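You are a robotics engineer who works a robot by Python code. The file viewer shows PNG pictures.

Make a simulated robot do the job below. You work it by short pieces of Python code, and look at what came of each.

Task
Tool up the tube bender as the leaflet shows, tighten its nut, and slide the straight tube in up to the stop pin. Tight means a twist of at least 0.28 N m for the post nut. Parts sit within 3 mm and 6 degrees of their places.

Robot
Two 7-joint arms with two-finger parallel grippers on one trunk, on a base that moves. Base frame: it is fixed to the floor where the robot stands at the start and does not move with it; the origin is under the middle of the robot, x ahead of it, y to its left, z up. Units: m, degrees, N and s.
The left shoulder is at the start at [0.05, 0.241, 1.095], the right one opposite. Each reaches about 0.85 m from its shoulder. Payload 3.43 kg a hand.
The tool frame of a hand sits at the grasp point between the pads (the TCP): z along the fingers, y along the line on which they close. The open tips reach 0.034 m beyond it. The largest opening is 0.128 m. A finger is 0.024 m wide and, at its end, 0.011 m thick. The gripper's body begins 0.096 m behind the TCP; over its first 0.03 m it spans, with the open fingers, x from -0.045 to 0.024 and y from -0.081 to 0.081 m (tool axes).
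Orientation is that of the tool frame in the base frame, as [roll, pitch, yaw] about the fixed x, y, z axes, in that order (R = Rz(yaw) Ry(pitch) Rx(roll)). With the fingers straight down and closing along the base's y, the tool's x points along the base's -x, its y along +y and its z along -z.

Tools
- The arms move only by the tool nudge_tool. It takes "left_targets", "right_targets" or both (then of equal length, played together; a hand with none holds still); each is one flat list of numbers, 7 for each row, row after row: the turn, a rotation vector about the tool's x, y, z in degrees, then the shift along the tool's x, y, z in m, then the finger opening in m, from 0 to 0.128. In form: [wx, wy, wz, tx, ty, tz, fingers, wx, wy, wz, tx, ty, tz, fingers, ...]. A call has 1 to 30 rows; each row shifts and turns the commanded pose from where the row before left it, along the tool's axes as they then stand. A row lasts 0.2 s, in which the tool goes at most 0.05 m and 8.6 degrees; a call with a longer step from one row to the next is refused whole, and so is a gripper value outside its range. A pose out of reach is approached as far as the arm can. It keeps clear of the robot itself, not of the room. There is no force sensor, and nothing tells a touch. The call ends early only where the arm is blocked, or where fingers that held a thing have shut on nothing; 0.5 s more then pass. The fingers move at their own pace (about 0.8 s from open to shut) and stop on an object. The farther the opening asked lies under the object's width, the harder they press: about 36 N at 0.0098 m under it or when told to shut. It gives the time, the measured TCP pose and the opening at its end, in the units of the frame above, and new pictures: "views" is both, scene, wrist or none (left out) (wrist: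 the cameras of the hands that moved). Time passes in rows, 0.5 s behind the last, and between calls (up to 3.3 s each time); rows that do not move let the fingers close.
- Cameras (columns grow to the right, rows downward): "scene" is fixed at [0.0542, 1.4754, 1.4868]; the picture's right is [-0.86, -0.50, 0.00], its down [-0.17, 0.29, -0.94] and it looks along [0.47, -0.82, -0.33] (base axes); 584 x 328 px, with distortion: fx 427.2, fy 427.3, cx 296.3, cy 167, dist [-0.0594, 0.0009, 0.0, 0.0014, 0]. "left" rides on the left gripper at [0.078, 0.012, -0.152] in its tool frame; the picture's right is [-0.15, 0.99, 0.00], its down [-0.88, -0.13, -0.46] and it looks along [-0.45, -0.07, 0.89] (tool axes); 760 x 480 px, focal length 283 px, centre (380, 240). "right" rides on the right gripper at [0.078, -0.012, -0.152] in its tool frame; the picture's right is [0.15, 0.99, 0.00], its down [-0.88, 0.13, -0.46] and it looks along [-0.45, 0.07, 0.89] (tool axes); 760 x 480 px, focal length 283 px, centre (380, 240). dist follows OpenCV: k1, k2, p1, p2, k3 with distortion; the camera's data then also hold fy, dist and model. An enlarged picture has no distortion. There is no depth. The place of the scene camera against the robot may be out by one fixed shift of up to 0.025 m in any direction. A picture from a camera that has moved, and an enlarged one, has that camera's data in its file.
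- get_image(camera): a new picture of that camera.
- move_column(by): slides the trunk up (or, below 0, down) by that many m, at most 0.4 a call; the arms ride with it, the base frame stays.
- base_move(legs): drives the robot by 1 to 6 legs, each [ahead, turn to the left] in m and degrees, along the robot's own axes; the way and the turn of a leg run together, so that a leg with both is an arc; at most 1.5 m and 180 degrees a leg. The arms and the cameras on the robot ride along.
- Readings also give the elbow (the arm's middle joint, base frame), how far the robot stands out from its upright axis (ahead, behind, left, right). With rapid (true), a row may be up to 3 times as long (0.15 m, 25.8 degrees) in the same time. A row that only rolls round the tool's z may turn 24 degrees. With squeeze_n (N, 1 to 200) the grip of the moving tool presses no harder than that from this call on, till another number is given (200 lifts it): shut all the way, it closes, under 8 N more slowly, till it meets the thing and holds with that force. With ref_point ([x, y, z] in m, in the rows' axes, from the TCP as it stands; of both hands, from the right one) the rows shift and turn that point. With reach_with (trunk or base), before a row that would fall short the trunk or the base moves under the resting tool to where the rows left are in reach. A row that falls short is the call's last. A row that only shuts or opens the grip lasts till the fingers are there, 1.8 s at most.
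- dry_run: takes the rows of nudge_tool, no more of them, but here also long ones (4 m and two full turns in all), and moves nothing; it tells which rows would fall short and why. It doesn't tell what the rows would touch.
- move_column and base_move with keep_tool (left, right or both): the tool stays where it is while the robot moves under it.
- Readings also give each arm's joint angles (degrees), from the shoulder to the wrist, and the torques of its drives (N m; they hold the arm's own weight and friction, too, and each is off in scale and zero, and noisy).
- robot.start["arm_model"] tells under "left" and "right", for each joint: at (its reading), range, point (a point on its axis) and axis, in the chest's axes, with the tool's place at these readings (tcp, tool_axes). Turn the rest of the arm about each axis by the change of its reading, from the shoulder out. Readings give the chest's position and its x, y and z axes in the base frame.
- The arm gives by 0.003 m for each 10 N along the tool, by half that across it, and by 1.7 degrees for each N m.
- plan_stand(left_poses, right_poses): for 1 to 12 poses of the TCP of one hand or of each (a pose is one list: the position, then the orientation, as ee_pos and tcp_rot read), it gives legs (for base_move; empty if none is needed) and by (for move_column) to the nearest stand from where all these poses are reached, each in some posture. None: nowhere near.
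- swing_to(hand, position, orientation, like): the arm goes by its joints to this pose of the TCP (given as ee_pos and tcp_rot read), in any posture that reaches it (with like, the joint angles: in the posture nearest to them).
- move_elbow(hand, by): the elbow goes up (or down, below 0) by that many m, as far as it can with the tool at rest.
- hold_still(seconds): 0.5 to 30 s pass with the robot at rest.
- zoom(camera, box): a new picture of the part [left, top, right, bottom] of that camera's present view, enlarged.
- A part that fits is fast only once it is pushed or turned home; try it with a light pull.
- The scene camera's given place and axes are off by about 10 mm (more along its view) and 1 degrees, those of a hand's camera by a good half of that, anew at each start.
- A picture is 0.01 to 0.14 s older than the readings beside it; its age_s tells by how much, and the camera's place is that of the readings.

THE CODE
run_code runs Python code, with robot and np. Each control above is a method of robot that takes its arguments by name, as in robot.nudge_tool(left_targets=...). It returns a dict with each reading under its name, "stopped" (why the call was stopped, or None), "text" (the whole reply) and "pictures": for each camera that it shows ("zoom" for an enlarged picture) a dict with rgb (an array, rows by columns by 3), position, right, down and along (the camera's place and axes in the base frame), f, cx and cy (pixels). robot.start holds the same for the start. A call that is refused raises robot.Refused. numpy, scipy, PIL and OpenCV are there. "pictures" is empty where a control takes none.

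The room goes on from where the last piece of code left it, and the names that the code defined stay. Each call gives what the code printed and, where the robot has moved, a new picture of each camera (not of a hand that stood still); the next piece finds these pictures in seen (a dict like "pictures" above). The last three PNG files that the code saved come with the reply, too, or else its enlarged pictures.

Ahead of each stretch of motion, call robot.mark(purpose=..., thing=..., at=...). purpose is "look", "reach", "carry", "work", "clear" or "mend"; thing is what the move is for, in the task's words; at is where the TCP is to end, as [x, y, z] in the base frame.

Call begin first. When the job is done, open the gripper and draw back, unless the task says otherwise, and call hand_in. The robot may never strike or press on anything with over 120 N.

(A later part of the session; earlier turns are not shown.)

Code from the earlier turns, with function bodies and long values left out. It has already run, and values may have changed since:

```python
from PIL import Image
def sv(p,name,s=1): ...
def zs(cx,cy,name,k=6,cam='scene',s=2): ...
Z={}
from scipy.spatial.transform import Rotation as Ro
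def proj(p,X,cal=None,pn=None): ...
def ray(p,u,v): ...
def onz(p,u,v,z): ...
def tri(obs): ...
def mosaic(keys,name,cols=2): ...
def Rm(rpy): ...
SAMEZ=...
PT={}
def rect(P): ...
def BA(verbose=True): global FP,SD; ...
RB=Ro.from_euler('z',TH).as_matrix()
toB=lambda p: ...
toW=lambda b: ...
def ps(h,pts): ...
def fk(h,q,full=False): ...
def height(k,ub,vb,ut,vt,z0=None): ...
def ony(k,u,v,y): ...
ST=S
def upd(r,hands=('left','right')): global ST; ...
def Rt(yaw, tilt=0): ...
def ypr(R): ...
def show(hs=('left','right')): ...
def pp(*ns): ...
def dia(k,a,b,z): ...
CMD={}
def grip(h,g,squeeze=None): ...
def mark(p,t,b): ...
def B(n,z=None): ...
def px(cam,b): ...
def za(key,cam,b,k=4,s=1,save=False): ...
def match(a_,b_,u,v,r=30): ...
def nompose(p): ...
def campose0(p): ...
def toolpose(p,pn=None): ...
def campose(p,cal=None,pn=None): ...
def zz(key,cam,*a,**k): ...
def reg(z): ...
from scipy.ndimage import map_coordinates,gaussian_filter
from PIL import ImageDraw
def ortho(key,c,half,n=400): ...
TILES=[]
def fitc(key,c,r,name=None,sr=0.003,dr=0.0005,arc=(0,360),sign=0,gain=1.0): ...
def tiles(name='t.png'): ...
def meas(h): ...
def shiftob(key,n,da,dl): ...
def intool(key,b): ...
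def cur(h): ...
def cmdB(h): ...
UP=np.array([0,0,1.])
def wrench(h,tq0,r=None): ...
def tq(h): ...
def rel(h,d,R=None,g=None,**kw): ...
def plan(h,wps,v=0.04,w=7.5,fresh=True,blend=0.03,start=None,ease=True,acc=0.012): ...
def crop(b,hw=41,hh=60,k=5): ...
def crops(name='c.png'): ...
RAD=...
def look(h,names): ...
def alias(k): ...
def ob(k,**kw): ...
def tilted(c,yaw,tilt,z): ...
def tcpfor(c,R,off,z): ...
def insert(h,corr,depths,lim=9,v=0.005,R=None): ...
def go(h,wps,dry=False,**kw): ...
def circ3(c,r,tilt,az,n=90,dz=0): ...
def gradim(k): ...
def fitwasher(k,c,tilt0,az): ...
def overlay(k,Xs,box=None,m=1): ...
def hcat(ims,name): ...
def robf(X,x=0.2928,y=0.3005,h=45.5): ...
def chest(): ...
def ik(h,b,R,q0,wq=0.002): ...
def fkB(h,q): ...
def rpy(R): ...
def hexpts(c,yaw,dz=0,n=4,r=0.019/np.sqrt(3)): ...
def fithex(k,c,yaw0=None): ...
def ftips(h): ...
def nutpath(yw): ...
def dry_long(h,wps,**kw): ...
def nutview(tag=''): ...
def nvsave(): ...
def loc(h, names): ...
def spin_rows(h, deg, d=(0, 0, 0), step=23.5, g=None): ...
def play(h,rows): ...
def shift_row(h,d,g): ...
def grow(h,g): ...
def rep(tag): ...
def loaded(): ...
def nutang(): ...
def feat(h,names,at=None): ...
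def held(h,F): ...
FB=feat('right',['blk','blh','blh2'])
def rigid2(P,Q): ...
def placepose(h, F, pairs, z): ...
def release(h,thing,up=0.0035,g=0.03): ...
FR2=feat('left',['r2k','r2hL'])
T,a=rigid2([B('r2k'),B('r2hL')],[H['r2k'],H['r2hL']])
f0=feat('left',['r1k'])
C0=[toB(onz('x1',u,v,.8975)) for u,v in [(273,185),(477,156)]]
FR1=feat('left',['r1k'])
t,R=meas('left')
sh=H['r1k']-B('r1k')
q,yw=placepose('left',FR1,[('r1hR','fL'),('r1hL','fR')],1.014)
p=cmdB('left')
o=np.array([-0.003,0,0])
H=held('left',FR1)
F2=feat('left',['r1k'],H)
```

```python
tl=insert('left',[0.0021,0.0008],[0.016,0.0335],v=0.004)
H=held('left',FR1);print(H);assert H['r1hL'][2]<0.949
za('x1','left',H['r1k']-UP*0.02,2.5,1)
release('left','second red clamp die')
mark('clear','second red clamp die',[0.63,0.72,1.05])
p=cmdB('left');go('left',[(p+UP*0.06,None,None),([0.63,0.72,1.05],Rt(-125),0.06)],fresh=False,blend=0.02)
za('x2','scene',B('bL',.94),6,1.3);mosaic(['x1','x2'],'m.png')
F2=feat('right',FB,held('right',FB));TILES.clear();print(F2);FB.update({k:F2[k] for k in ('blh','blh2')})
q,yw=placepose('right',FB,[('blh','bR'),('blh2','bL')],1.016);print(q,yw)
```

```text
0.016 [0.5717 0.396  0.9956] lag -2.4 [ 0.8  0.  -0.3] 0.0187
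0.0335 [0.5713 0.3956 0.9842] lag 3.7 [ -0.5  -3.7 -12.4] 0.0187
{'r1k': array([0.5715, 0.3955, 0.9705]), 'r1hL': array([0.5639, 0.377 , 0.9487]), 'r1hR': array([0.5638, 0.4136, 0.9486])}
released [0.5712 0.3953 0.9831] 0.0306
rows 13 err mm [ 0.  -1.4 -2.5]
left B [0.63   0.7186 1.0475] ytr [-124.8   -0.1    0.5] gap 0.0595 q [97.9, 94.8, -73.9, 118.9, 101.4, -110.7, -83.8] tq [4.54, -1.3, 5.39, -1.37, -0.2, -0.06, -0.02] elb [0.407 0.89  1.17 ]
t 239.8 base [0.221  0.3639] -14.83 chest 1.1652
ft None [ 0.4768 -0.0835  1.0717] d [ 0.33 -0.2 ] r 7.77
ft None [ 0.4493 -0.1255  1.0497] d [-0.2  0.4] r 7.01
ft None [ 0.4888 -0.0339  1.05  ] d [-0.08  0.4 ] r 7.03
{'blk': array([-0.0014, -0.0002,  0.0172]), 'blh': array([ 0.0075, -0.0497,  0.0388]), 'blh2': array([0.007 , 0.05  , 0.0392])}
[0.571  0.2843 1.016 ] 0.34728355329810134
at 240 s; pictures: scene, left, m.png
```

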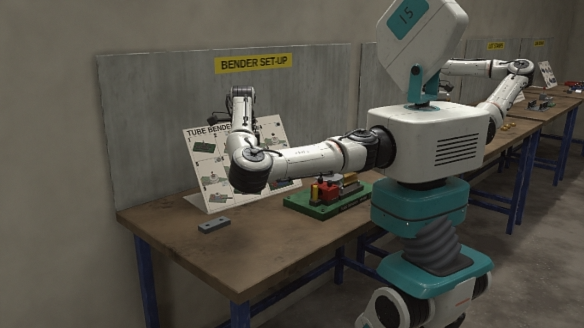

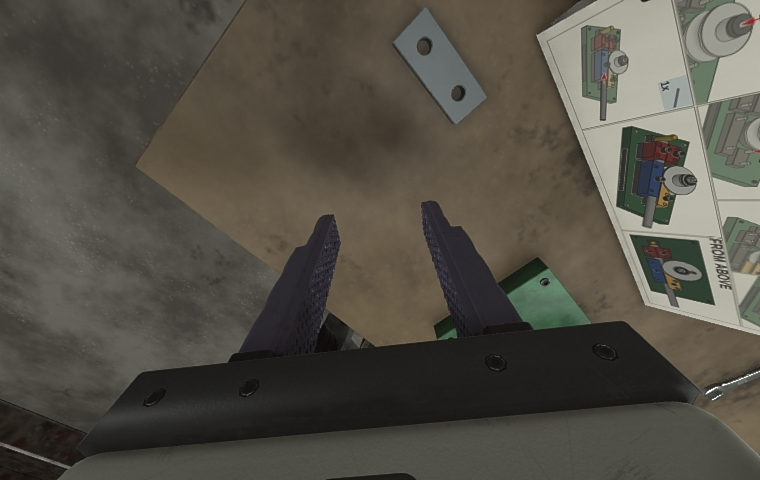

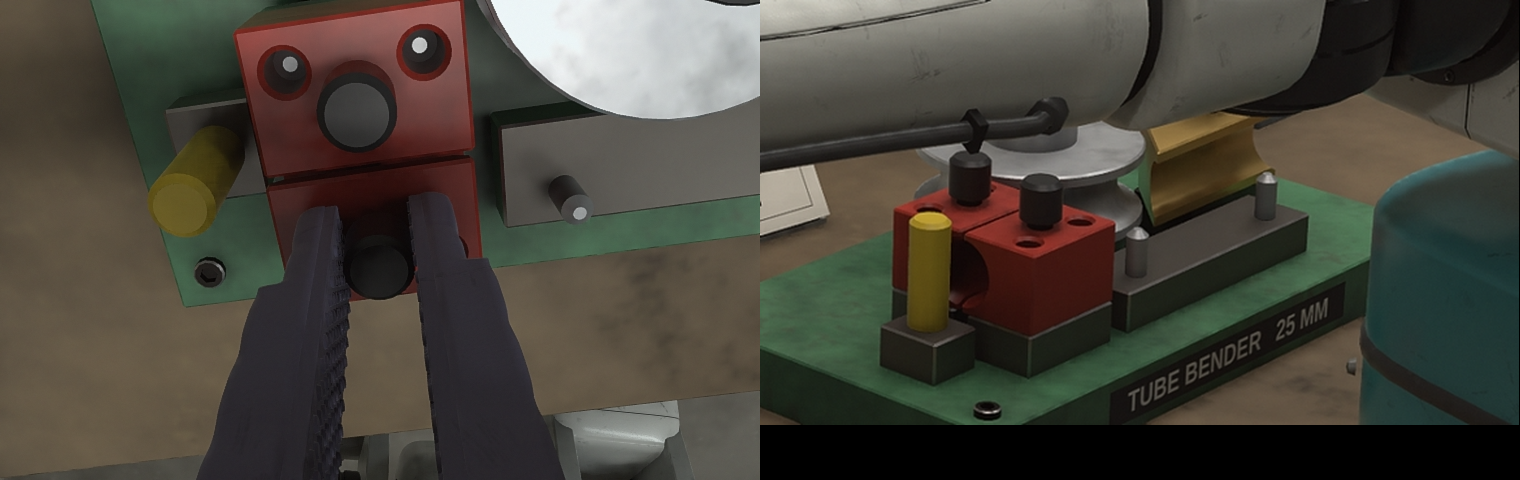

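```python
mark('carry','blue pressure die',[q[0],q[1],0.9857])
o=np.array([-0.0045,0,0])
go('right',[(q+o+[-0.004,0,0.045],Rt(yw),None),(q+o,None,None,0.01)],blend=0.02,acc=0.008,v=0.035)
PT['ytop2']=toW(B('hstop',0.960));RAD.update(whB2=RAD['whB']);PT['whB2']=toW(B('wR',0.9467))
za('x1','right',[0.56,0.284,0.95],1.6,2,True);za('x2','scene',B('bL',.94),6,1.3,True);H=held('right',FB);print(H,feat('right',['blh','blh2'],H));TILES.clear();print(proj(Z['x1'],PT['sFR']),proj(Z['x1'],PT['sFL']))
```

```text
Traceback (most recent call last):
  File "code86", line 4, in <module>
    go('right',[(q+o+[-0.004,0,0.045],Rt(yw),None),(q+o,None,None,0.01)],blend=0.02,acc=0.008,v=0.035)
    ~~^^^^^^^^^^^^^^^^^^^^^^^^^^^^^^^^^^^^^^^^^^^^^^^^^^^^^^^^^^^^^^^^^^^^^^^^^^^^^^^^^^^^^^^^^^^^^^^^
  File "code46", line 8, in go
    if 'every row is in reach' not in t: raise RuntimeError(t)
                                         ^^^^^^^^^^^^^^^^^^^^^
RuntimeError: right hand would fall short: row 11, 12, 13, 14, 15 (row 11: joint 1, 2 at its end (1 is at the shoulder); short by 0.035 m and 2.0 degrees; another posture of the arm reaches the last pose; with reach_with the robot looks for a place from which the rows are in reach)
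at 240 s; pictures: scene
```

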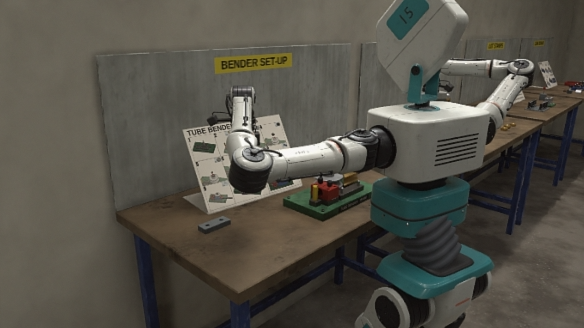

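```python
fin=[(q+o+[-0.02,-0.01,0.025],Rt(yw),None),(q+o,None,None,0.01)]
for w1 in ([0.48,-0.05,1.0],[0.45,-0.10,1.0],[0.58,-0.08,1.02],[0.65,-0.05,1.02],[0.70,0.05,1.04]):
    print(w1,end=' ');dry_long('right',[(w1,None,None),([0.54,0.14,1.03],Rt(-5),None)]+fin,blend=0.02,acc=0.008,v=0.035)
q0=np.array(ST['right_joint angles'])
for b,y,g in [([0.50,0.0,1.03],-15,[60,70,-45,115,95,-110,55]),([0.52,0.08,1.04],-10,[90,55,-75,115,100,-105,65]),([0.55,0.2,1.06],-5,[100,30,-85,110,100,-100,75]),([0.49,-0.05,1.02],-20,[45,75,-30,115,95,-110,50])]:
    qq,e=ik('right',b,Rt(y),np.array(g,float));print(b,qq.round(),round(e,4))
    for s_ in np.linspace(0.2,1,5): print('   ',*[x.round(3) for x in fkB('right',q0+(qq-q0)*s_)])
```

```text
[0.48, -0.05, 1.0] 20 right hand would fall short: row 13, 14, 15, 16, 17, 18, 19 (row 13: joint 1, 2 at its end (1 is at the shoulder); short by 0.032 m and 1.0 degrees; another posture of the arm reaches the last pose; with reach_with the robot looks for a place from which the rows are in reach)
[0.45, -0.1, 1.0] 21 right hand would fall short: row 14, 15, 16, 17, 18, 19, 20 (row 14: joint 1, 2 at its end (1 is at the shoulder); short by 0.029 m and 1.0 degrees; another posture of the arm reaches the last pose; with reach_with the robot looks for a place from which the rows are in reach)
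[0.58, -0.08, 1.02] 21 right hand would fall short: row 14, 15, 16, 17, 18, 19, 20 (row 14: joint 1, 2 at its end (1 is at the shoulder); short by 0.029 m and 1.0 degrees; another posture of the arm reaches the last pose; with reach_with the robot looks for a place from which the rows are in reach)
[0.65, -0.05, 1.02] 23 right hand would fall short: row 16, 17, 18, 19, 20, 21, 22 (row 16: joint 1, 2 at its end (1 is at the shoulder); short by 0.031 m and 1.0 degrees; another posture of the arm reaches the last pose; with reach_with the robot looks for a place from which the rows are in reach)
[0.7, 0.05, 1.04] 24 right hand would fall short: row 10, 17, 18, 19, 20, 21, 22, 23 (row 10: joint 1, 2 at its end (1 is at the shoulder); short by 0.016 m and 0.0 degrees; another posture of the arm reaches the last pose; with reach_with the robot looks for a place from which the rows are in reach)
[0.5, 0.0, 1.03] [  81.   63.  -59.  122.   99. -112.   59.] 0.0005
    [ 0.44  -0.111  1.07 ] [-32.215  -0.634   5.011] [ 0.135 -0.164  1.268]
    [ 0.431 -0.104  1.041] [-34.545  -3.358   9.649] [ 0.129 -0.178  1.206]
    [ 0.447 -0.073  1.019] [-30.772  -5.093  11.688] [ 0.161 -0.187  1.155]
    [ 0.474 -0.034  1.016] [-23.359  -4.014   8.978] [ 0.22  -0.189  1.134]
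    [ 0.5  -0.    1.03] [-15.      0.001   0.001] [ 0.288 -0.18   1.151]
[0.52, 0.08, 1.04] [  94.   50.  -72.  121.  104. -106.   68.] 0.0001
    [ 0.444 -0.104  1.064] [-34.364  -1.418   8.965] [ 0.132 -0.168  1.254]
    [ 0.449 -0.077  1.031] [-35.583  -5.709  16.622] [ 0.139 -0.183  1.181]
    [ 0.477 -0.021  1.017] [-28.781  -7.811  19.488] [ 0.196 -0.189  1.133]
    [0.504 0.04  1.023] [-18.857  -5.685  14.399] [ 0.278 -0.181  1.135]
    [0.52 0.08 1.04] [-10.  -0.   0.] [ 0.353 -0.154  1.187]
[0.55, 0.2, 1.06] [ 103.   28.  -80.  112.  107. -101.   77.] 0.0001
    [ 0.457 -0.099  1.058] [-37.025  -2.481  15.226] [ 0.133 -0.175  1.231]
    [ 0.487 -0.047  1.028] [-36.092  -9.278  27.195] [ 0.167 -0.187  1.141]
    [0.531 0.048 1.03 ] [-24.976 -11.881  30.891] [ 0.263 -0.179  1.103]
    [0.55  0.145 1.049] [-12.774  -8.446  21.796] [ 0.371 -0.143  1.139]
    [0.55 0.2  1.06] [-5.  0.  0.] [ 0.441 -0.073  1.234]
[0.49, -0.05, 1.02] [  73.   70.  -52.  120.   96. -112.   54.] 0.001
    [ 0.441 -0.117  1.073] [-31.329   0.077   3.202] [ 0.137 -0.162  1.275]
    [ 0.427 -0.122  1.047] [-34.398  -1.751   6.4  ] [ 0.125 -0.175  1.22 ]
    [ 0.436 -0.105  1.023] [-32.486  -3.256   7.964] [ 0.145 -0.185  1.171]
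    [ 0.461 -0.078  1.013] [-27.047  -2.845   6.266] [ 0.19  -0.19   1.142]
    [ 0.49 -0.05  1.02] [-20.      0.001   0.002] [ 0.248 -0.187  1.142]
at 240 s; pictures: scene
```

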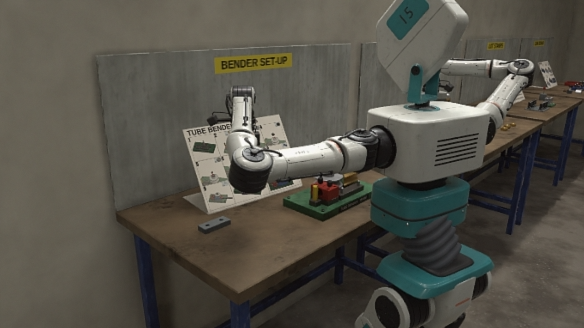

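```python
b=[0.50,-0.02,1.02];qq,e=ik('right',b,Rt(-17),np.array([77,66,-55,121,97,-109,57.]));print(qq.round())
r=robot.swing_to(hand='right',position=[float(x) for x in toW(b)],orientation=rpy(Rt(-17)),like=[float(x) for x in qq]);upd(r);CMD.pop('right',None);show(['right'])
F2=feat('right',['blh','blh2'],held('right',FB));print(F2);assert max(np.abs(F2[k]-FB[k]).max() for k in F2)<0.001
go('right',[([0.545,0.14,1.05],Rt(-5),None),(q+o+[-0.004,0,0.04],Rt(yw),None),(q+o,None,None,0.01)],blend=0.02,acc=0.008,v=0.035)
za('x1','right',[0.56,0.284,0.95],1.6,2,True);za('x2','scene',B('bL',.94),6,1.3,True);H=held('right',FB);print(H,feat('right',['blh','blh2'],H));TILES.clear();print(proj(Z['x1'],PT['sFR']),proj(Z['x1'],PT['sFL']))
```

```text
[  77.   65.  -56.  121.   97. -112.   57.]
Traceback (most recent call last):
  File "code88", line 3, in <module>
    r=robot.swing_to(hand='right',position=[float(x) for x in toW(b)],orientation=rpy(Rt(-17)),like=[float(x) for x in qq]);upd(r);CMD.pop('right',None);show(['right'])
Refused: it found no way there; nothing moved
at 240 s; pictures: scene
```

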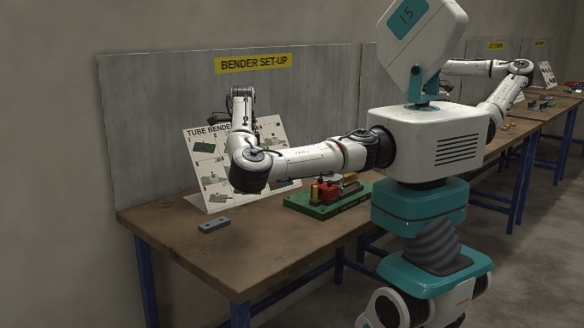

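```python
done=False
for b,y,g in [([0.50,-0.02,1.02],-17,[92,66,-73,121,100,-103,57]),([0.50,-0.02,1.05],-17,[100,66,-75,120,105,-107,57]),([0.49,-0.05,1.03],-20,[90,72,-68,120,100,-106,52]),([0.52,0.03,1.06],-15,[105,55,-80,118,107,-105,60])]:
    qq,e=ik('right',b,Rt(y),np.array(g,float));P=[fkB('right',q0+(qq-q0)*s_) for s_ in np.linspace(0,1,11)]
    print(b,qq.round(),'min z',min(p[0][2] for p in P).round(3),'tilt',np.abs([p[1][1:] for p in P]).max(0).round(1))
    try:
        r=robot.swing_to(hand='right',position=[float(x) for x in toW(b)],orientation=rpy(Rt(y)),like=[float(x) for x in qq]);upd(r);CMD.pop('right',None);show(['right']);done=True;break
    except robot.Refused as ex: print(ex)
if done: print(feat('right',['blh','blh2'],held('right',FB)),FB);tiles()
```

```text
[0.5, -0.02, 1.02] [  92.   68.  -74.  121.  100. -105.   56.] min z 1.009 tilt [ 4.2 12.5]
it found no way there; nothing moved
[0.5, -0.02, 1.05] [  99.   67.  -76.  119.  104. -108.   56.] min z 1.028 tilt [ 4.5 14.5]
it found no way there; nothing moved
[0.49, -0.05, 1.03] [  89.   72.  -69.  119.  100. -108.   53.] min z 1.018 tilt [ 3.5 10.6]
it found no way there; nothing moved
[0.52, 0.03, 1.06] [ 104.   58.  -81.  118.  107. -105.   62.] min z 1.03 tilt [ 6.4 19.4]
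it found no way there; nothing moved
at 240 s; pictures: scene
```

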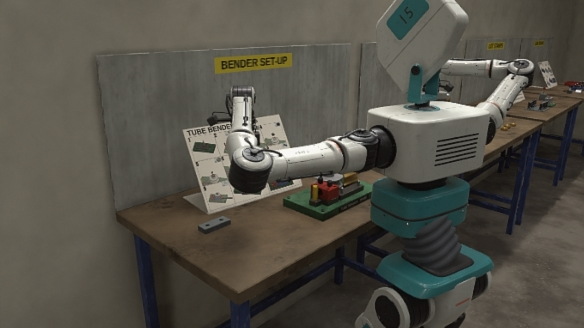

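```python
_chest=chest
for hd in (5,10,15,20,25):
    chest=lambda:(np.array(ST['chest position']),RB@Ro.from_euler('z',hd,degrees=True).as_matrix())
    print(hd)
    for b,y in [([0.563,0.284,1.056],0),([0.571,0.284,0.982],0),([0.73,-0.17,0.91],0),([0.592,-0.1,0.945],0),([0.592,0.167,0.945],0)]:
        qq,e=ik('right',b,Rt(y),q0);print('   ',b,qq.round(),round(e,3))
chest=_chest
```

```text
5
    [0.563, 0.284, 1.056] [-61. 144.  85. 121. 116. -88.  88.] 0.015
    [0.571, 0.284, 0.982] [-63. 144.  73. 125. 108. -77.  88.] 0.398
    [0.73, -0.17, 0.91] [-52. 119.  23.  67. 121. -69.  -6.] 0.001
    [0.592, -0.1, 0.945] [  6. 117. -25. 111. 111. -65.  14.] 0.001
    [0.592, 0.167, 0.945] [-37. 139.  31. 128. 113. -55.  65.] 0.001
10
    [0.563, 0.284, 1.056] [-37. 144.  59. 125. 128. -73.  81.] 0.002
    [0.571, 0.284, 0.982] [-49. 144.  57. 128. 114. -67.  88.] 0.002
    [0.73, -0.17, 0.91] [-39. 109.  15.  72. 113. -71.  -3.] 0.001
    [0.592, -0.1, 0.945] [ 14. 125. -40. 114. 116. -58.  10.] 0.001
    [0.592, 0.167, 0.945] [-32. 131.  26. 133. 109. -58.  68.] 0.001
15
    [0.563, 0.284, 1.056] [-24. 144.  46. 129. 134. -67.  78.] 0.001
    [0.571, 0.284, 0.982] [-37. 144.  44. 133. 118. -59.  86.] 0.001
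    [0.73, -0.17, 0.91] [-18.  89.  16.  75.  90. -87.  -0.] 0.001
    [0.592, -0.1, 0.945] [ 21. 131. -53. 116. 119. -54.   5.] 0.001
    [0.592, 0.167, 0.945] [-25. 122.  19. 137. 104. -63.  71.] 0.001
20
    [0.563, 0.284, 1.056] [-14. 144.  35. 133. 138. -64.  76.] 0.001
    [0.571, 0.284, 0.982] [-27. 144.  33. 137. 122. -54.  85.] 0.001
    [0.73, -0.17, 0.91] [-33.  76.  46.  78.  76. -99.  -3.] 0.001
    [0.592, -0.1, 0.945] [ 26. 136. -64. 117. 121. -52.   1.] 0.001
    [0.592, 0.167, 0.945] [-12. 110.   9. 141. 100. -72.  73.] 0.001
25
    [0.563, 0.284, 1.056] [ -8. 139.  31. 137. 136. -66.  79.] 0.001
    [0.571, 0.284, 0.982] [-22. 139.  28. 141. 120. -55.  88.] 0.16
    [0.73, -0.17, 0.91] [ -43.   68.   62.   79.   71. -103.   -5.] 0.001
    [0.592, -0.1, 0.945] [ 32. 141. -74. 118. 121. -51.  -2.] 0.001
    [0.592, 0.167, 0.945] [  3. 123. -13. 141. 107. -60.  66.] 0.996
at 240 s; pictures: none, as the robot has not moved
```

```python
r=robot.base_move(legs=[[0,28.5]]);upd(r);CMD.clear();show()
go('right',[(q+o+[-0.004,-0.003,0.06],Rt(yw),None),(q+o,None,None,0.01)],blend=0.015,acc=0.008,v=0.03)
za('x1','right',[0.56,0.284,0.95],1.6,2,True);za('x2','scene',B('bL',.94),6,1.3,True);H=held('right',FB);print(H,feat('right',['blh','blh2'],H));TILES.clear();print(proj(Z['x1'],PT['sFR']),proj(Z['x1'],PT['sFL']))
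```

```text
left B [0.4095 0.8709 1.048 ] ytr [-96.1  -0.    0.4] gap 0.0595 q [97.9, 94.7, -73.8, 119.0, 101.4, -110.7, -83.7] tq [4.53, -2.17, 5.14, -1.68, -0.14, -0.06, 0.07] elb [0.131 0.913 1.172]
right B [0.6617 0.0957 1.0898] ytr [5.8 0.2 0.3] gap 0.0186 q [-8.4, 120.1, 21.4, 112.9, 121.8, -87.9, 38.4] tq [9.74, 9.78, 8.34, -5.31, 0.03, 0.07, -0.07] elb [ 0.432 -0.103  1.323]
t 241.7 base [0.2211 0.3688] 13.87 chest 1.1652
rows 17 err mm [-2.6  0.3 -0.6]
right B [0.5638 0.2846 1.0154] ytr [ 0.2  0.1 -0.1] gap 0.0186 q [-39.2, 139.9, 54.7, 131.3, 120.4, -69.0, 87.1] tq [10.55, 0.87, 6.8, -5.05, 0.16, 0.0, -0.12] elb [0.533 0.002 1.35 ]
t 245.3 base [0.2211 0.3689] 13.87 chest 1.1661
ft None [0.5572 0.2341 0.9774] d [0. 0.] r 7.01
ft None [0.5575 0.3339 0.9769] d [0.07 0.  ] r 7.01
{'blk': array([0.5652, 0.284 , 0.9989]), 'blh': array([0.5572, 0.2341, 0.9774]), 'blh2': array([0.5574, 0.3339, 0.9769])} {'blh': array([ 0.0075, -0.0497,  0.0388]), 'blh2': array([0.0069, 0.05  , 0.0392])}
[329.5597 290.0801] [1346.3214  452.6028]
at 245 s; pictures: scene, right, left, x1.png, x2.png
```

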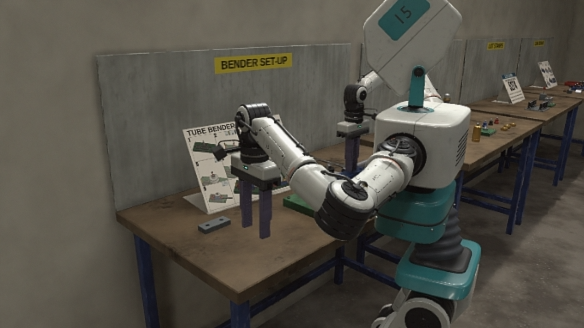

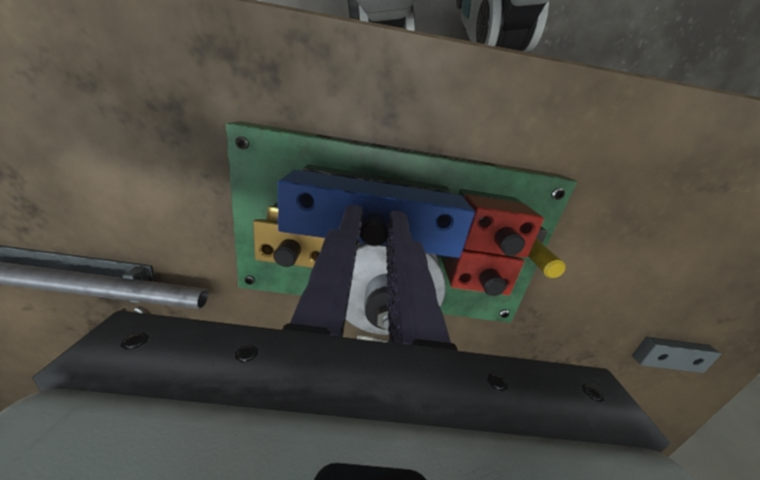

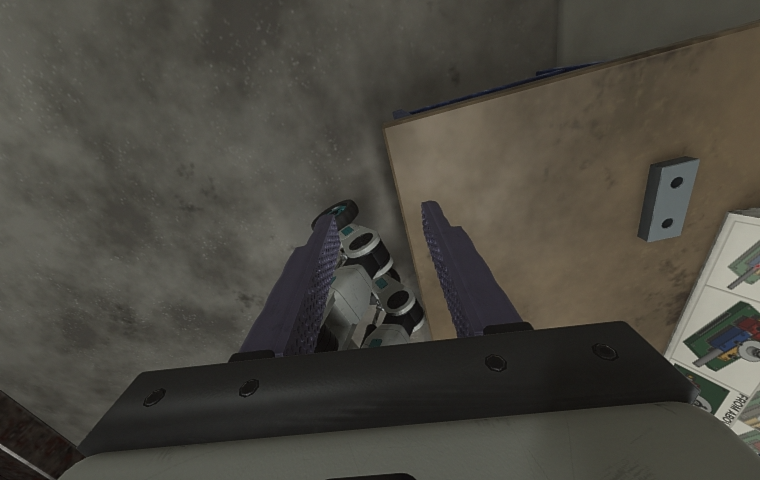

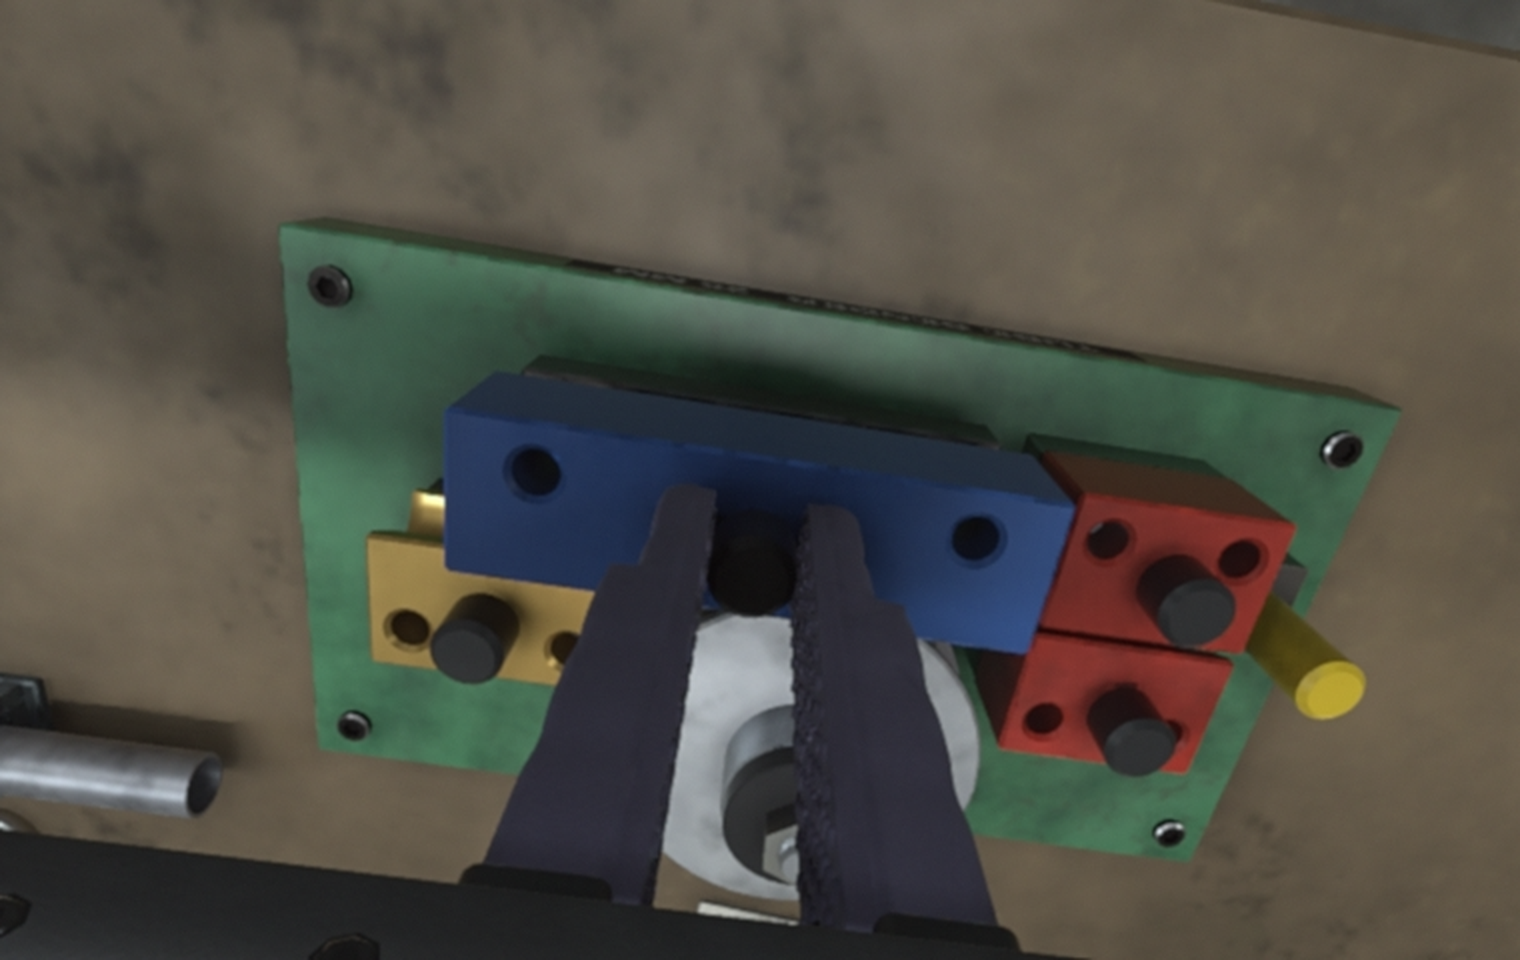

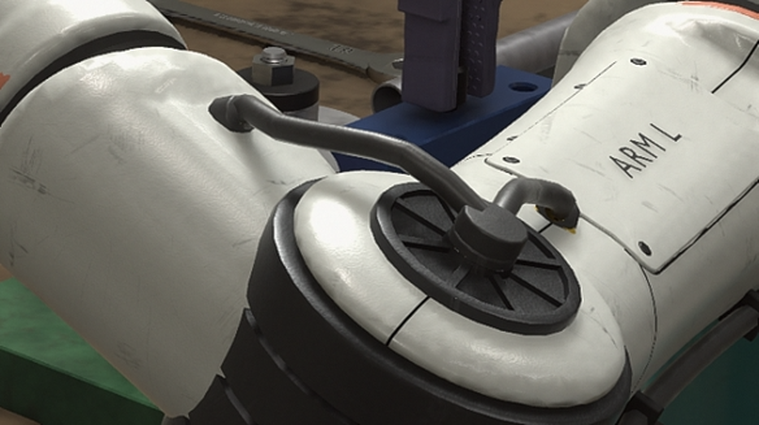

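```python
ob('x1',sFR=(326,287),sFL=(1345,452),sBR=(352,729),sBL=(1171,836),tubeL=(205,784));ob('e',tubeL=(128,512));ob('n2',tubeL=(506,338));BA();pp('tubeL','bR','bL')
H=held('right',FB);e=(B('bR')+B('bL')-H['blh']-H['blh2'])/2;print(H,e);assert np.abs(e[:2]-[0.0065,0]).max()<0.002
dz=(H['blh'][2]+H['blh2'][2])/2-0.9467;print(dz)
t0=insert('right',e[:2],[0.0175,dz+0.005],v=0.004,lim=12)
print(held('right',FB));za('x1','right',[0.56,0.284,0.93],1.6,1,True)
```

```text
cost 63.3 n 351 FP [-0.0002  0.0009  0.0001]
scene [ 0.57 -0.39 -0.9 ] [-4.3 13.6 -5.5] sd [0.03 0.03 0.03] [0.9 0.9 0.8]
left [-0.32  0.52 -0.1 ] [-1.6 -4.9  1. ] sd [0.05 0.04 0.03] [0.2 0.4 0.4]
right [ 0.81 -0.14 -0.51] [ 4.6 -1.1  1.1] sd [0.06 0.04 0.03] [0.2 0.4 0.4]
[('g2@R2', 'r1k', array([1.1, 4.6])), ('fl1', 'fing', array([ 1.6, -4.9]))]
tubeL [0.7364 0.0952 0.8889] [0.5 0.7 0.8]
bR [0.5638 0.2343 0.9321] [0.2 0.2 0.4]
bL [0.5637 0.3343 0.9321] [0.2 0.2 0.4]
{'blk': array([0.5655, 0.2844, 0.9988]), 'blh': array([0.5575, 0.2346, 0.9773]), 'blh2': array([0.5576, 0.3343, 0.9768])} [ 0.0062 -0.0001 -0.0449]
0.030326795964430775
0.0175 [0.5717 0.2847 0.9978] lag -0.7 [ 0.1  0.3 -0.1] 0.0186
0.03532679596443077 [0.5711 0.2852 0.9879] lag 7.2 [  1.7   6.  -20.8] 0.0186
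{'blk': array([0.5718, 0.2853, 0.9707]), 'blh': array([0.5637, 0.2355, 0.9491]), 'blh2': array([0.5641, 0.3352, 0.9487])}
at 248 s; pictures: scene, right, x1.png
```

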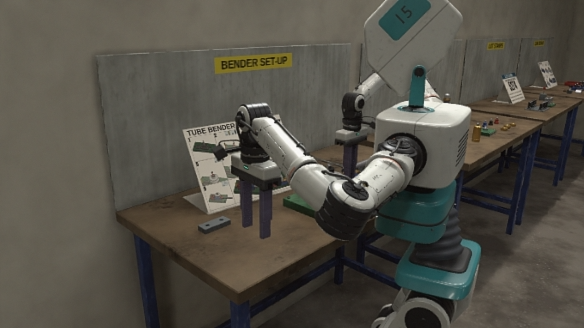

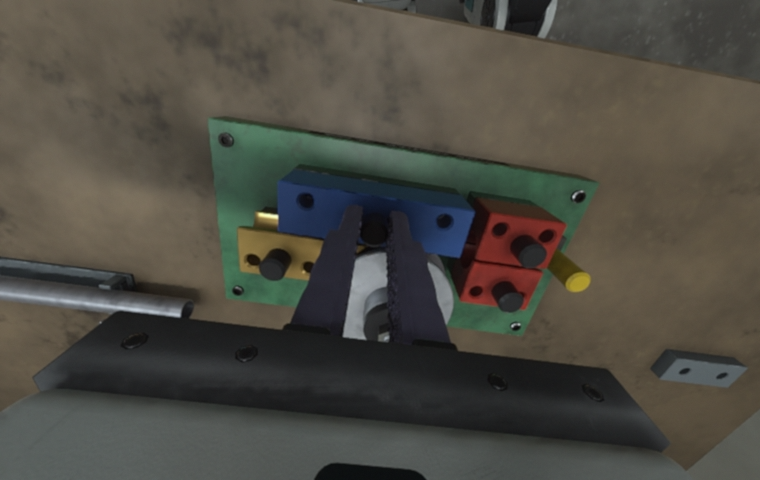

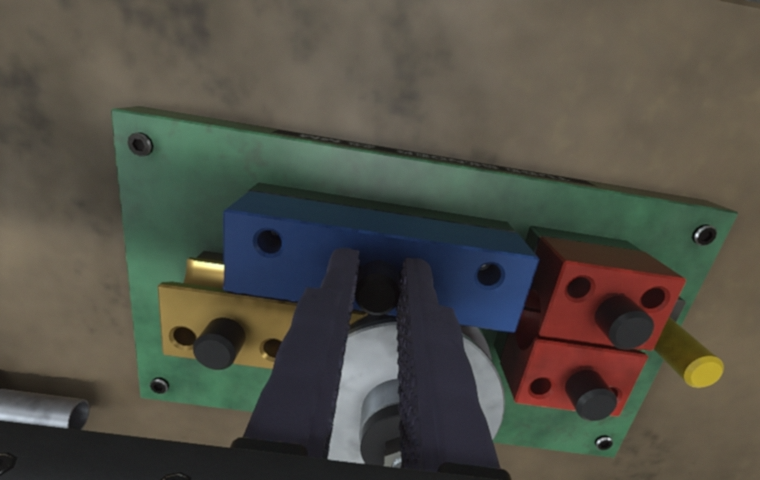

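```python
ob('x1',sFR=(139,144),sFL=(706,236),sBR=(159,387),sBL=(605,444));BA(False);print(held('right',FB))
zt_=PT['tubeL'][2]
print('right end',toB(onz('k8',260,352,zt_)),toB(onz('k8',236,330,zt_)),toB(onz('k8',284,372,zt_)))
print('post R',tri([('k8',366,197),('e',853,272),('l2',172,751)]),'post L',tri([('k7',343,342),('e',403,451),('n2',205,32)]))
print(toB(tri([('k8',366,197),('e',853,272),('l2',172,751)])[0]),toB(tri([('k7',343,342),('e',403,451),('n2',205,32)])[0]))
print('OD',dia('n2',(538,303),(474,375),zt_))
def vcirc(c,r,axis,n=36):
    e=np.array([-np.sin(axis),np.cos(axis),0]);th=np.linspace(0,2*np.pi,n,endpoint=False);return (np.array(c)+r*np.outer(np.cos(th),e)+r*np.outer(np.sin(th),UP))@RB.T
d=B('r2hL')-B('r2hR');d[2]=0;d/=np.linalg.norm(d);nn=np.array([-d[1],d[0],0]);c=B('r2hL',0.8799)+0.0108*d+0.028*nn;ax=np.arctan2(d[1],d[0])
d2=B('blh2')-B('blh');d2[2]=0;d2/=np.linalg.norm(d2);c2=B('blh',0.8799)-0.02*d2+0.028*np.array([d2[1],-d2[0],0])
hcat([overlay('a',[vcirc(c,.0145,ax),vcirc(c,.0125,ax)],[880,420,1200,680],2),overlay('n2',[vcirc(B('tubeL'),.0125,np.pi/2)],[440,280,570,400],4),overlay('e',[vcirc(B('tubeL'),.0125,np.pi/2)],[70,440,190,580],3.5)],'m.png')
```

```text
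{'blk': array([0.5713, 0.2851, 0.97  ]), 'blh': array([0.5632, 0.2353, 0.9485]), 'blh2': array([0.5634, 0.335 , 0.948 ])}
right end [ 0.7395 -0.2773  0.8889] [ 0.7217 -0.272   0.8889] [ 0.7569 -0.2817  0.8889]
post R (array([ 0.6618, -0.3399,  0.8887]), [0.6, 0.2, 0.6]) post L (array([ 0.7044, -0.1445,  0.8878]), [0.9, 0.1, 0.8])
[ 0.7192 -0.1903  0.8887] [0.719  0.0097 0.8878]
OD 27.3
at 248 s; pictures: m.png
```

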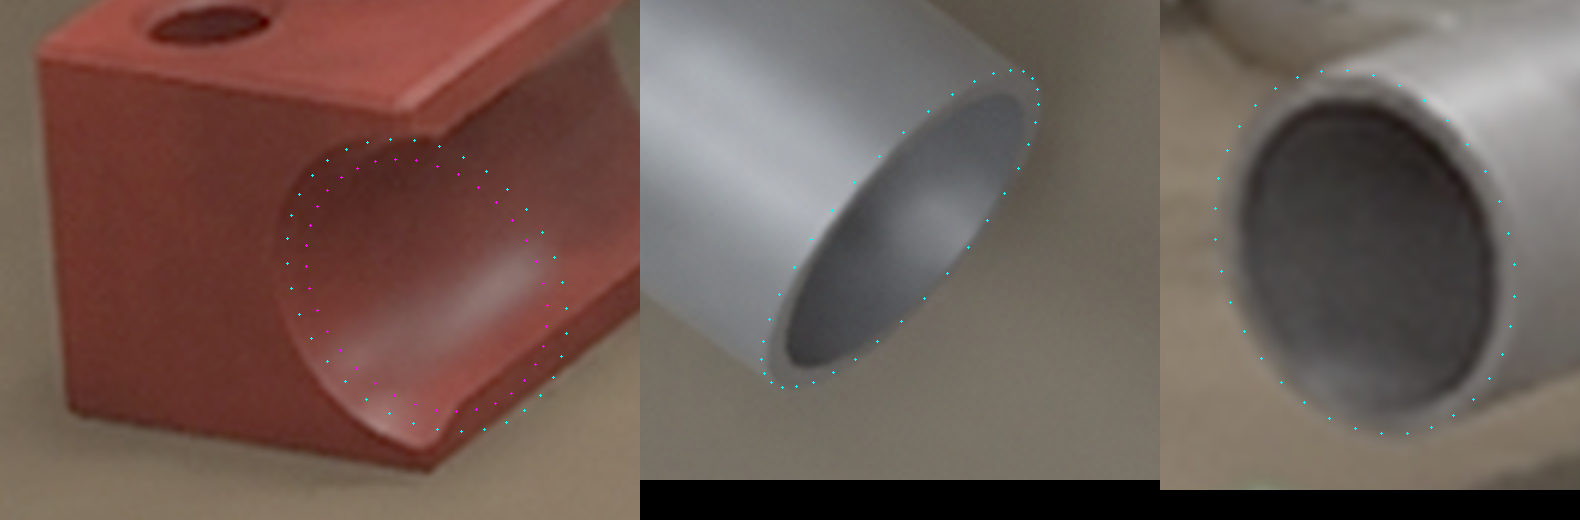

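```python
release('right','blue pressure die',up=0.005)
TG=np.array([0.7364,-0.117,0.9075]);mark('reach','straight tube',TG)
p=cmdB('right');go('right',[(p+UP*0.055,None,None),([0.62,0.12,1.035],Rt(35),0.045),(TG+UP*0.08,Rt(90),0.05),(TG+UP*0.04,None,None,0.015)],fresh=False,blend=0.025)
zz('y1','right',380,200,1.2,2)
```

```text
released [0.569  0.2853 0.9861] 0.0297
rows 19 err mm [-1.3  0.5 -1.9]
right B [ 0.7351 -0.1165  0.9456] ytr [90.2  0.1 -0. ] gap 0.049 q [-36.1, 94.6, 34.8, 82.9, 94.0, -89.0, -80.7] tq [5.78, 11.8, 6.2, -0.74, 0.03, 0.04, -0.02] elb [ 0.436 -0.147  1.185]
t 254.1 base [0.2211 0.3689] 13.87 chest 1.1659
at 254 s; pictures: scene, right, y1.png
```

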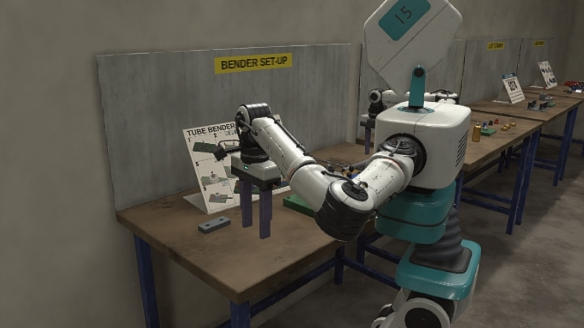

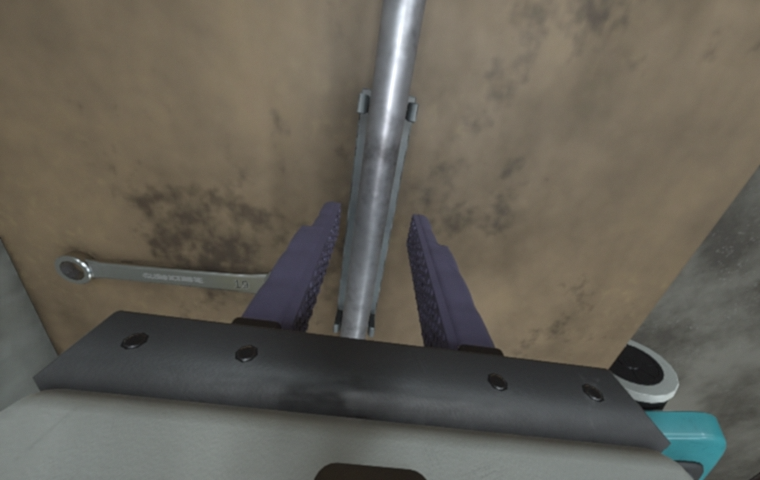

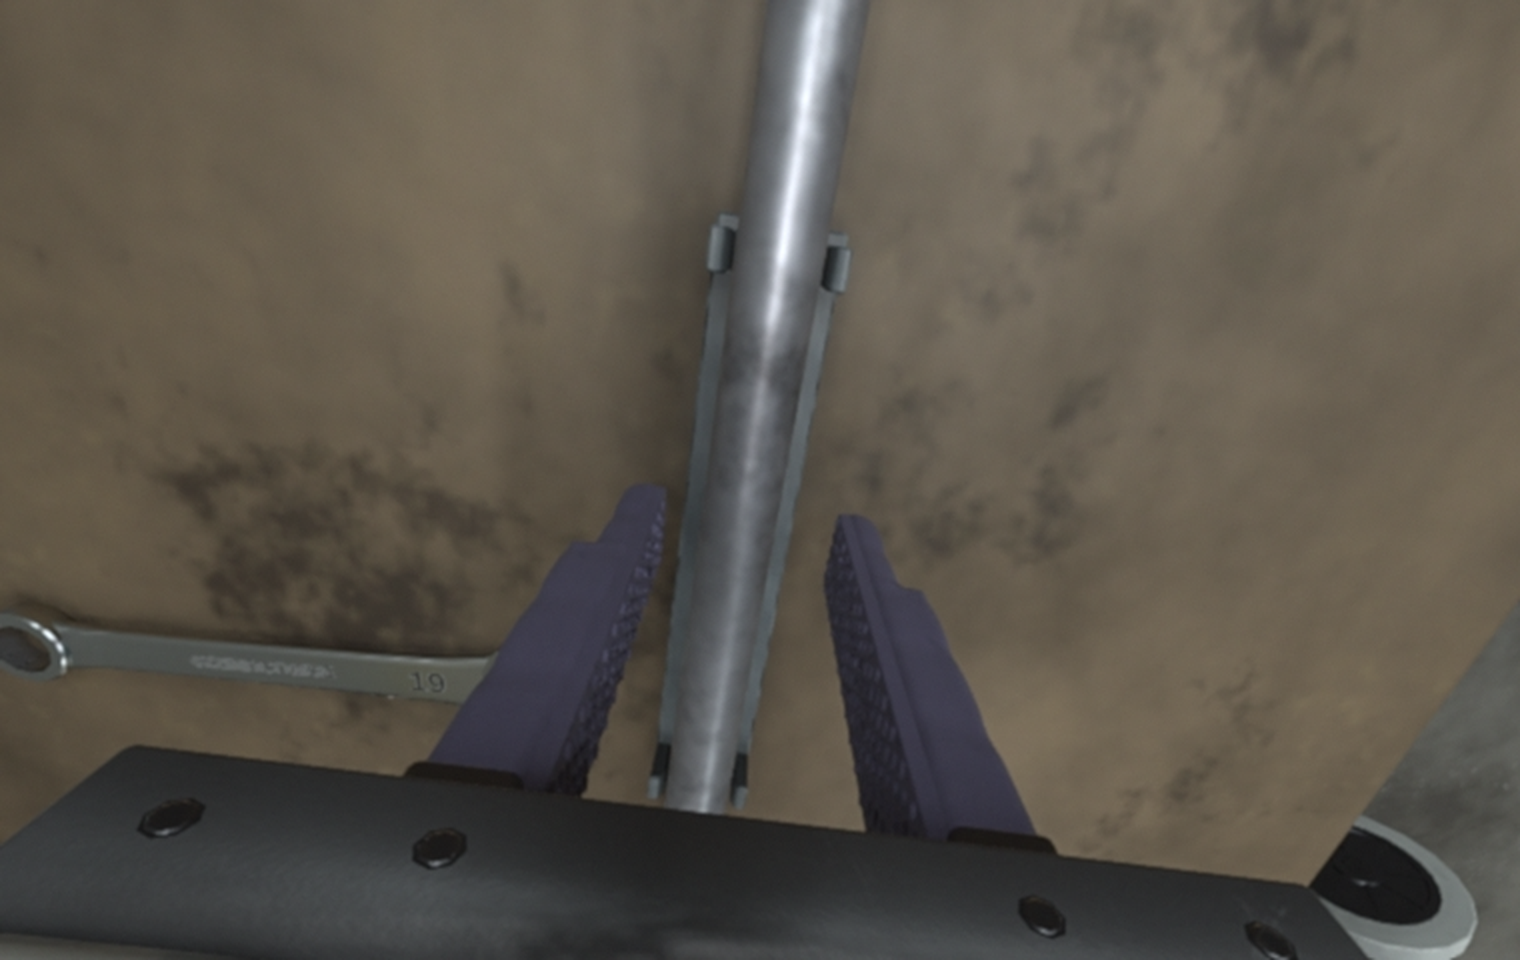

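```python
ob('y1',postR=(841,270),postL=(739,797));ob('k8',postR=(366,197));ob('e',postR=(853,272),postL=(403,451));ob('k7',postL=(343,342));ob('n2',postL=(205,32));SAMEZ.append(['postR','postL']);BA(False);pp('postR','postL','tubeL');print(cur('right'))
def tubeline(a0,z,ls,h='right',show_=True):
    out=[]
    for l in ls:
        za('tl',h,[a0,l,z],4);O=ortho('tl',np.array([a0,l,z]),0.02,400).astype(float);pr=O[:,170:230].mean(1);g=np.linalg.norm(gaussian_filter(pr,(1.5,0),order=(1,0)),axis=1)
        best=max(((np.sqrt(g[i]*g[j]),i,j) for i in range(30,125) for j in range(i+240,min(i+262,399))));_,i,j=best
        out.append((l,a0+0.02-(i+j+1)/2*1e-4,(j-i)/10))
        im=Image.fromarray(O.astype(np.uint8));d=ImageDraw.Draw(im);d.line([170,i,230,i],fill=(0,255,255));d.line([170,j,230,j],fill=(0,255,255));TILES.append(im.resize((300,300)))
    out=np.array(out);k=np.polyfit(out[:,0],out[:,1],1);print(out.tolist() if 0 else out,'slope deg',np.degrees(k[0]).round(2));return k
k=tubeline(0.7364,PT['tubeL'][2],[-0.235,-0.215,-0.12,0.025])
TG[0]=np.polyval(k,TG[1]);print(TG);assert abs(TG[0]-0.7364)<0.002
go('right',[(TG,Rt(90),0.04)],v=0.015,quiet=True);t0=tq('right');grip('right',0);show(['right']);print(wrench('right',t0))
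k=tubeline(0.7364,PT['tubeL'][2],[-0.225,-0.205,-0.16,-0.04]);tiles();zz('y2','right',380,200,1.2,1);print(cur('right'),ypr(meas('right')[1]),proj(Z['y2'],PT['postR']))
```

```text
postR [ 0.7203 -0.191   0.8875] [0.5 0.6 0.6]
postL [0.7194 0.0096 0.8874] [0.4 0.5 0.6]
tubeL [0.7368 0.0949 0.8886] [0.5 0.7 0.8]
[ 0.7352 -0.1165  0.9455]
[[-0.235   0.7385 25.9   ]
 [-0.215   0.7385 25.8   ]
 [-0.12    0.7379 24.9   ]
 [ 0.025   0.7358 25.1   ]] slope deg -0.6
[ 0.7375 -0.117   0.9075]
gap 0.0244 [ 0.7371 -0.1163  0.9061]
right B [ 0.7371 -0.1163  0.9061] ytr [90.1  0.1  0. ] gap 0.0244 q [-40.7, 95.9, 31.3, 82.1, 95.9, -81.2, -81.0] tq [6.09, 10.51, 6.09, -0.8, -0.01, 0.04, -0.13] elb [ 0.442 -0.143  1.186]
t 256.3 base [0.2211 0.3689] 13.87 chest 1.1659
[-0.5  0.3  0.2]
[[-0.225   0.7378 26.    ]
 [-0.205   0.7371 24.9   ]
 [-0.16    0.7373 25.6   ]
 [-0.04    0.7363 25.1   ]] slope deg -0.38
[ 0.7367 -0.1159  0.9062] [90.0749  0.1115 -0.0253] [432.143  137.5338]
at 256 s; pictures: scene, right, t.png, y2.png
```

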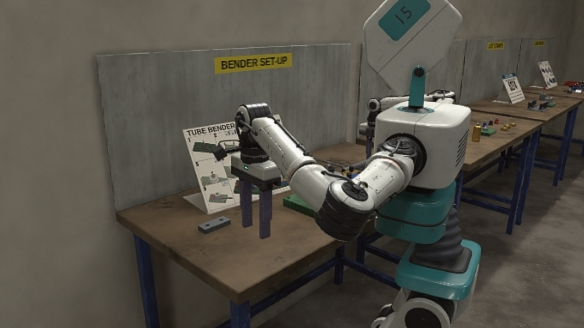

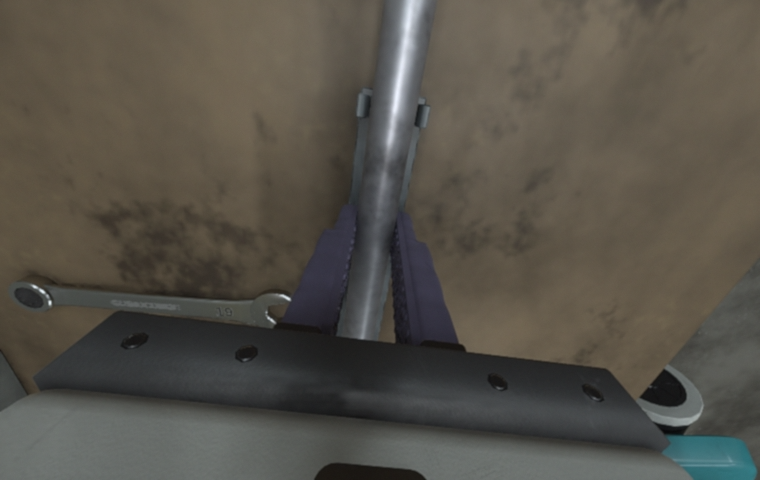

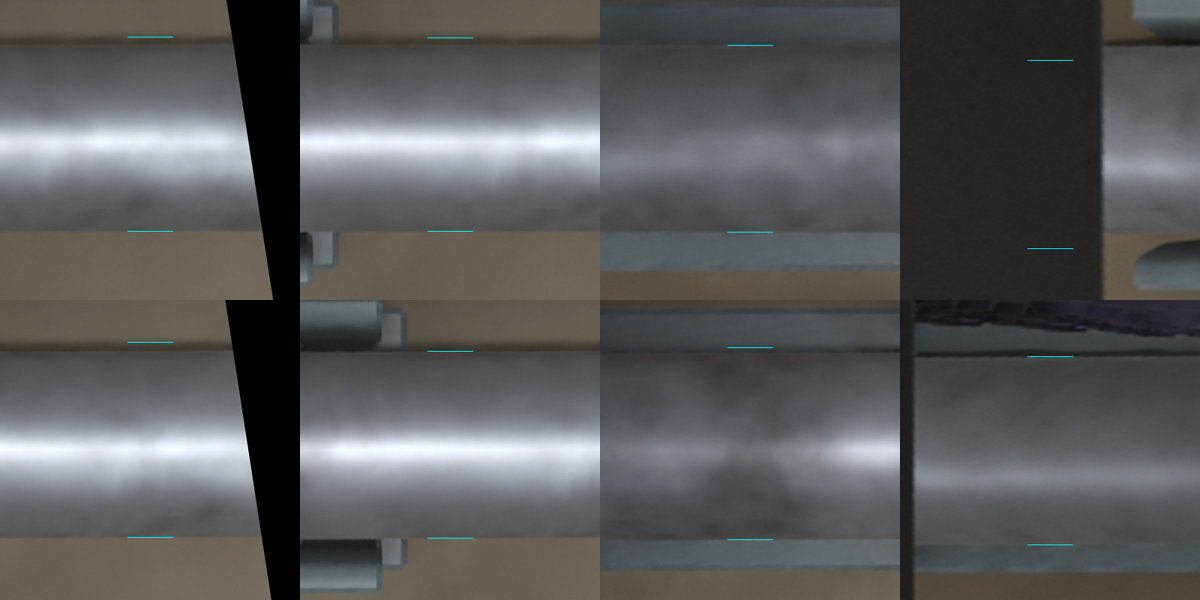

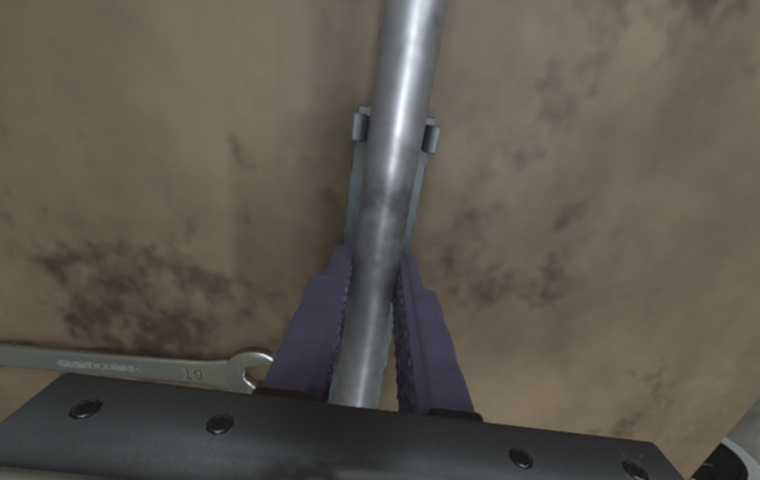

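```python
t,R=meas('right');FT={n:R.T@(toW(b)-t) for n,b in dict(tip=[0.7356,0.095,0.8886],rear=[0.7375,-0.276,0.8886]).items()};print(FT)
def tubepics():
    return [zz('tp','right',u,v,6,1,False)['rgb'].copy() for u,v in [(408,40),(363,305)]]
TP0=tubepics()
def tubepose(l_tip,z=0.9278,a=0.5917):
    Rl=Rt(90);d=toB(Rl@(FT['tip']-FT['rear']));d/=np.linalg.norm(d);Rc=Ro.from_rotvec(toW(np.cross(d,[0,1,0]))).as_matrix()@Rl
    return np.array([a,l_tip,z])-toB(Rc@FT['tip']),Rc
q,RT=tubepose(0.174);print(q,ypr(RT))
mark('carry','straight tube',tubepose(0.378)[0])
p=cmdB('right');go('right',[(p+UP*0.042,RT,None,0.01),(q-[0,0.045,0],None,None),(q,None,None,0.012)],fresh=False,blend=0.02,v=0.025,acc=0.007)
print(held('right',FT),wrench('right',t0));TP1=tubepics()
M=np.vstack([np.hstack([TP0[0][:240],TP0[1][:240]]),np.hstack([TP1[0][240:],TP1[1][240:]]),np.hstack([TP1[0][:240],TP1[1][:240]]),np.hstack([TP0[0][240:],TP0[1][240:]])]);Image.fromarray(M).save('m.png')
za('x2','scene',[0.59,0.12,0.93],4,1.5,True)
```

```text
{'tip': array([-0.2109,  0.0008,  0.018 ]), 'rear': array([ 0.1601, -0.0006,  0.0173])}
[ 0.5917 -0.0369  0.9454] [89.7814  0.1114  0.0002]
rows 16 err mm [-1.4 -0.2  0.6]
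right B [ 0.5903 -0.0371  0.946 ] ytr [89.6  0.3 -0.1] gap 0.0244 q [-45.0, 66.7, 60.2, 124.3, 83.5, -109.3, -61.3] tq [2.68, 8.76, 6.07, 0.67, 0.05, 0.09, -0.11] elb [ 0.332 -0.154  1.084]
t 259.8 base [0.2211 0.3689] 13.87 chest 1.1657
{'tip': array([0.5911, 0.1738, 0.9291]), 'rear': array([ 0.5897, -0.1972,  0.9279])} [-0.9  0.6 -3.2]
at 260 s; pictures: scene, right, m.png, x2.png
```

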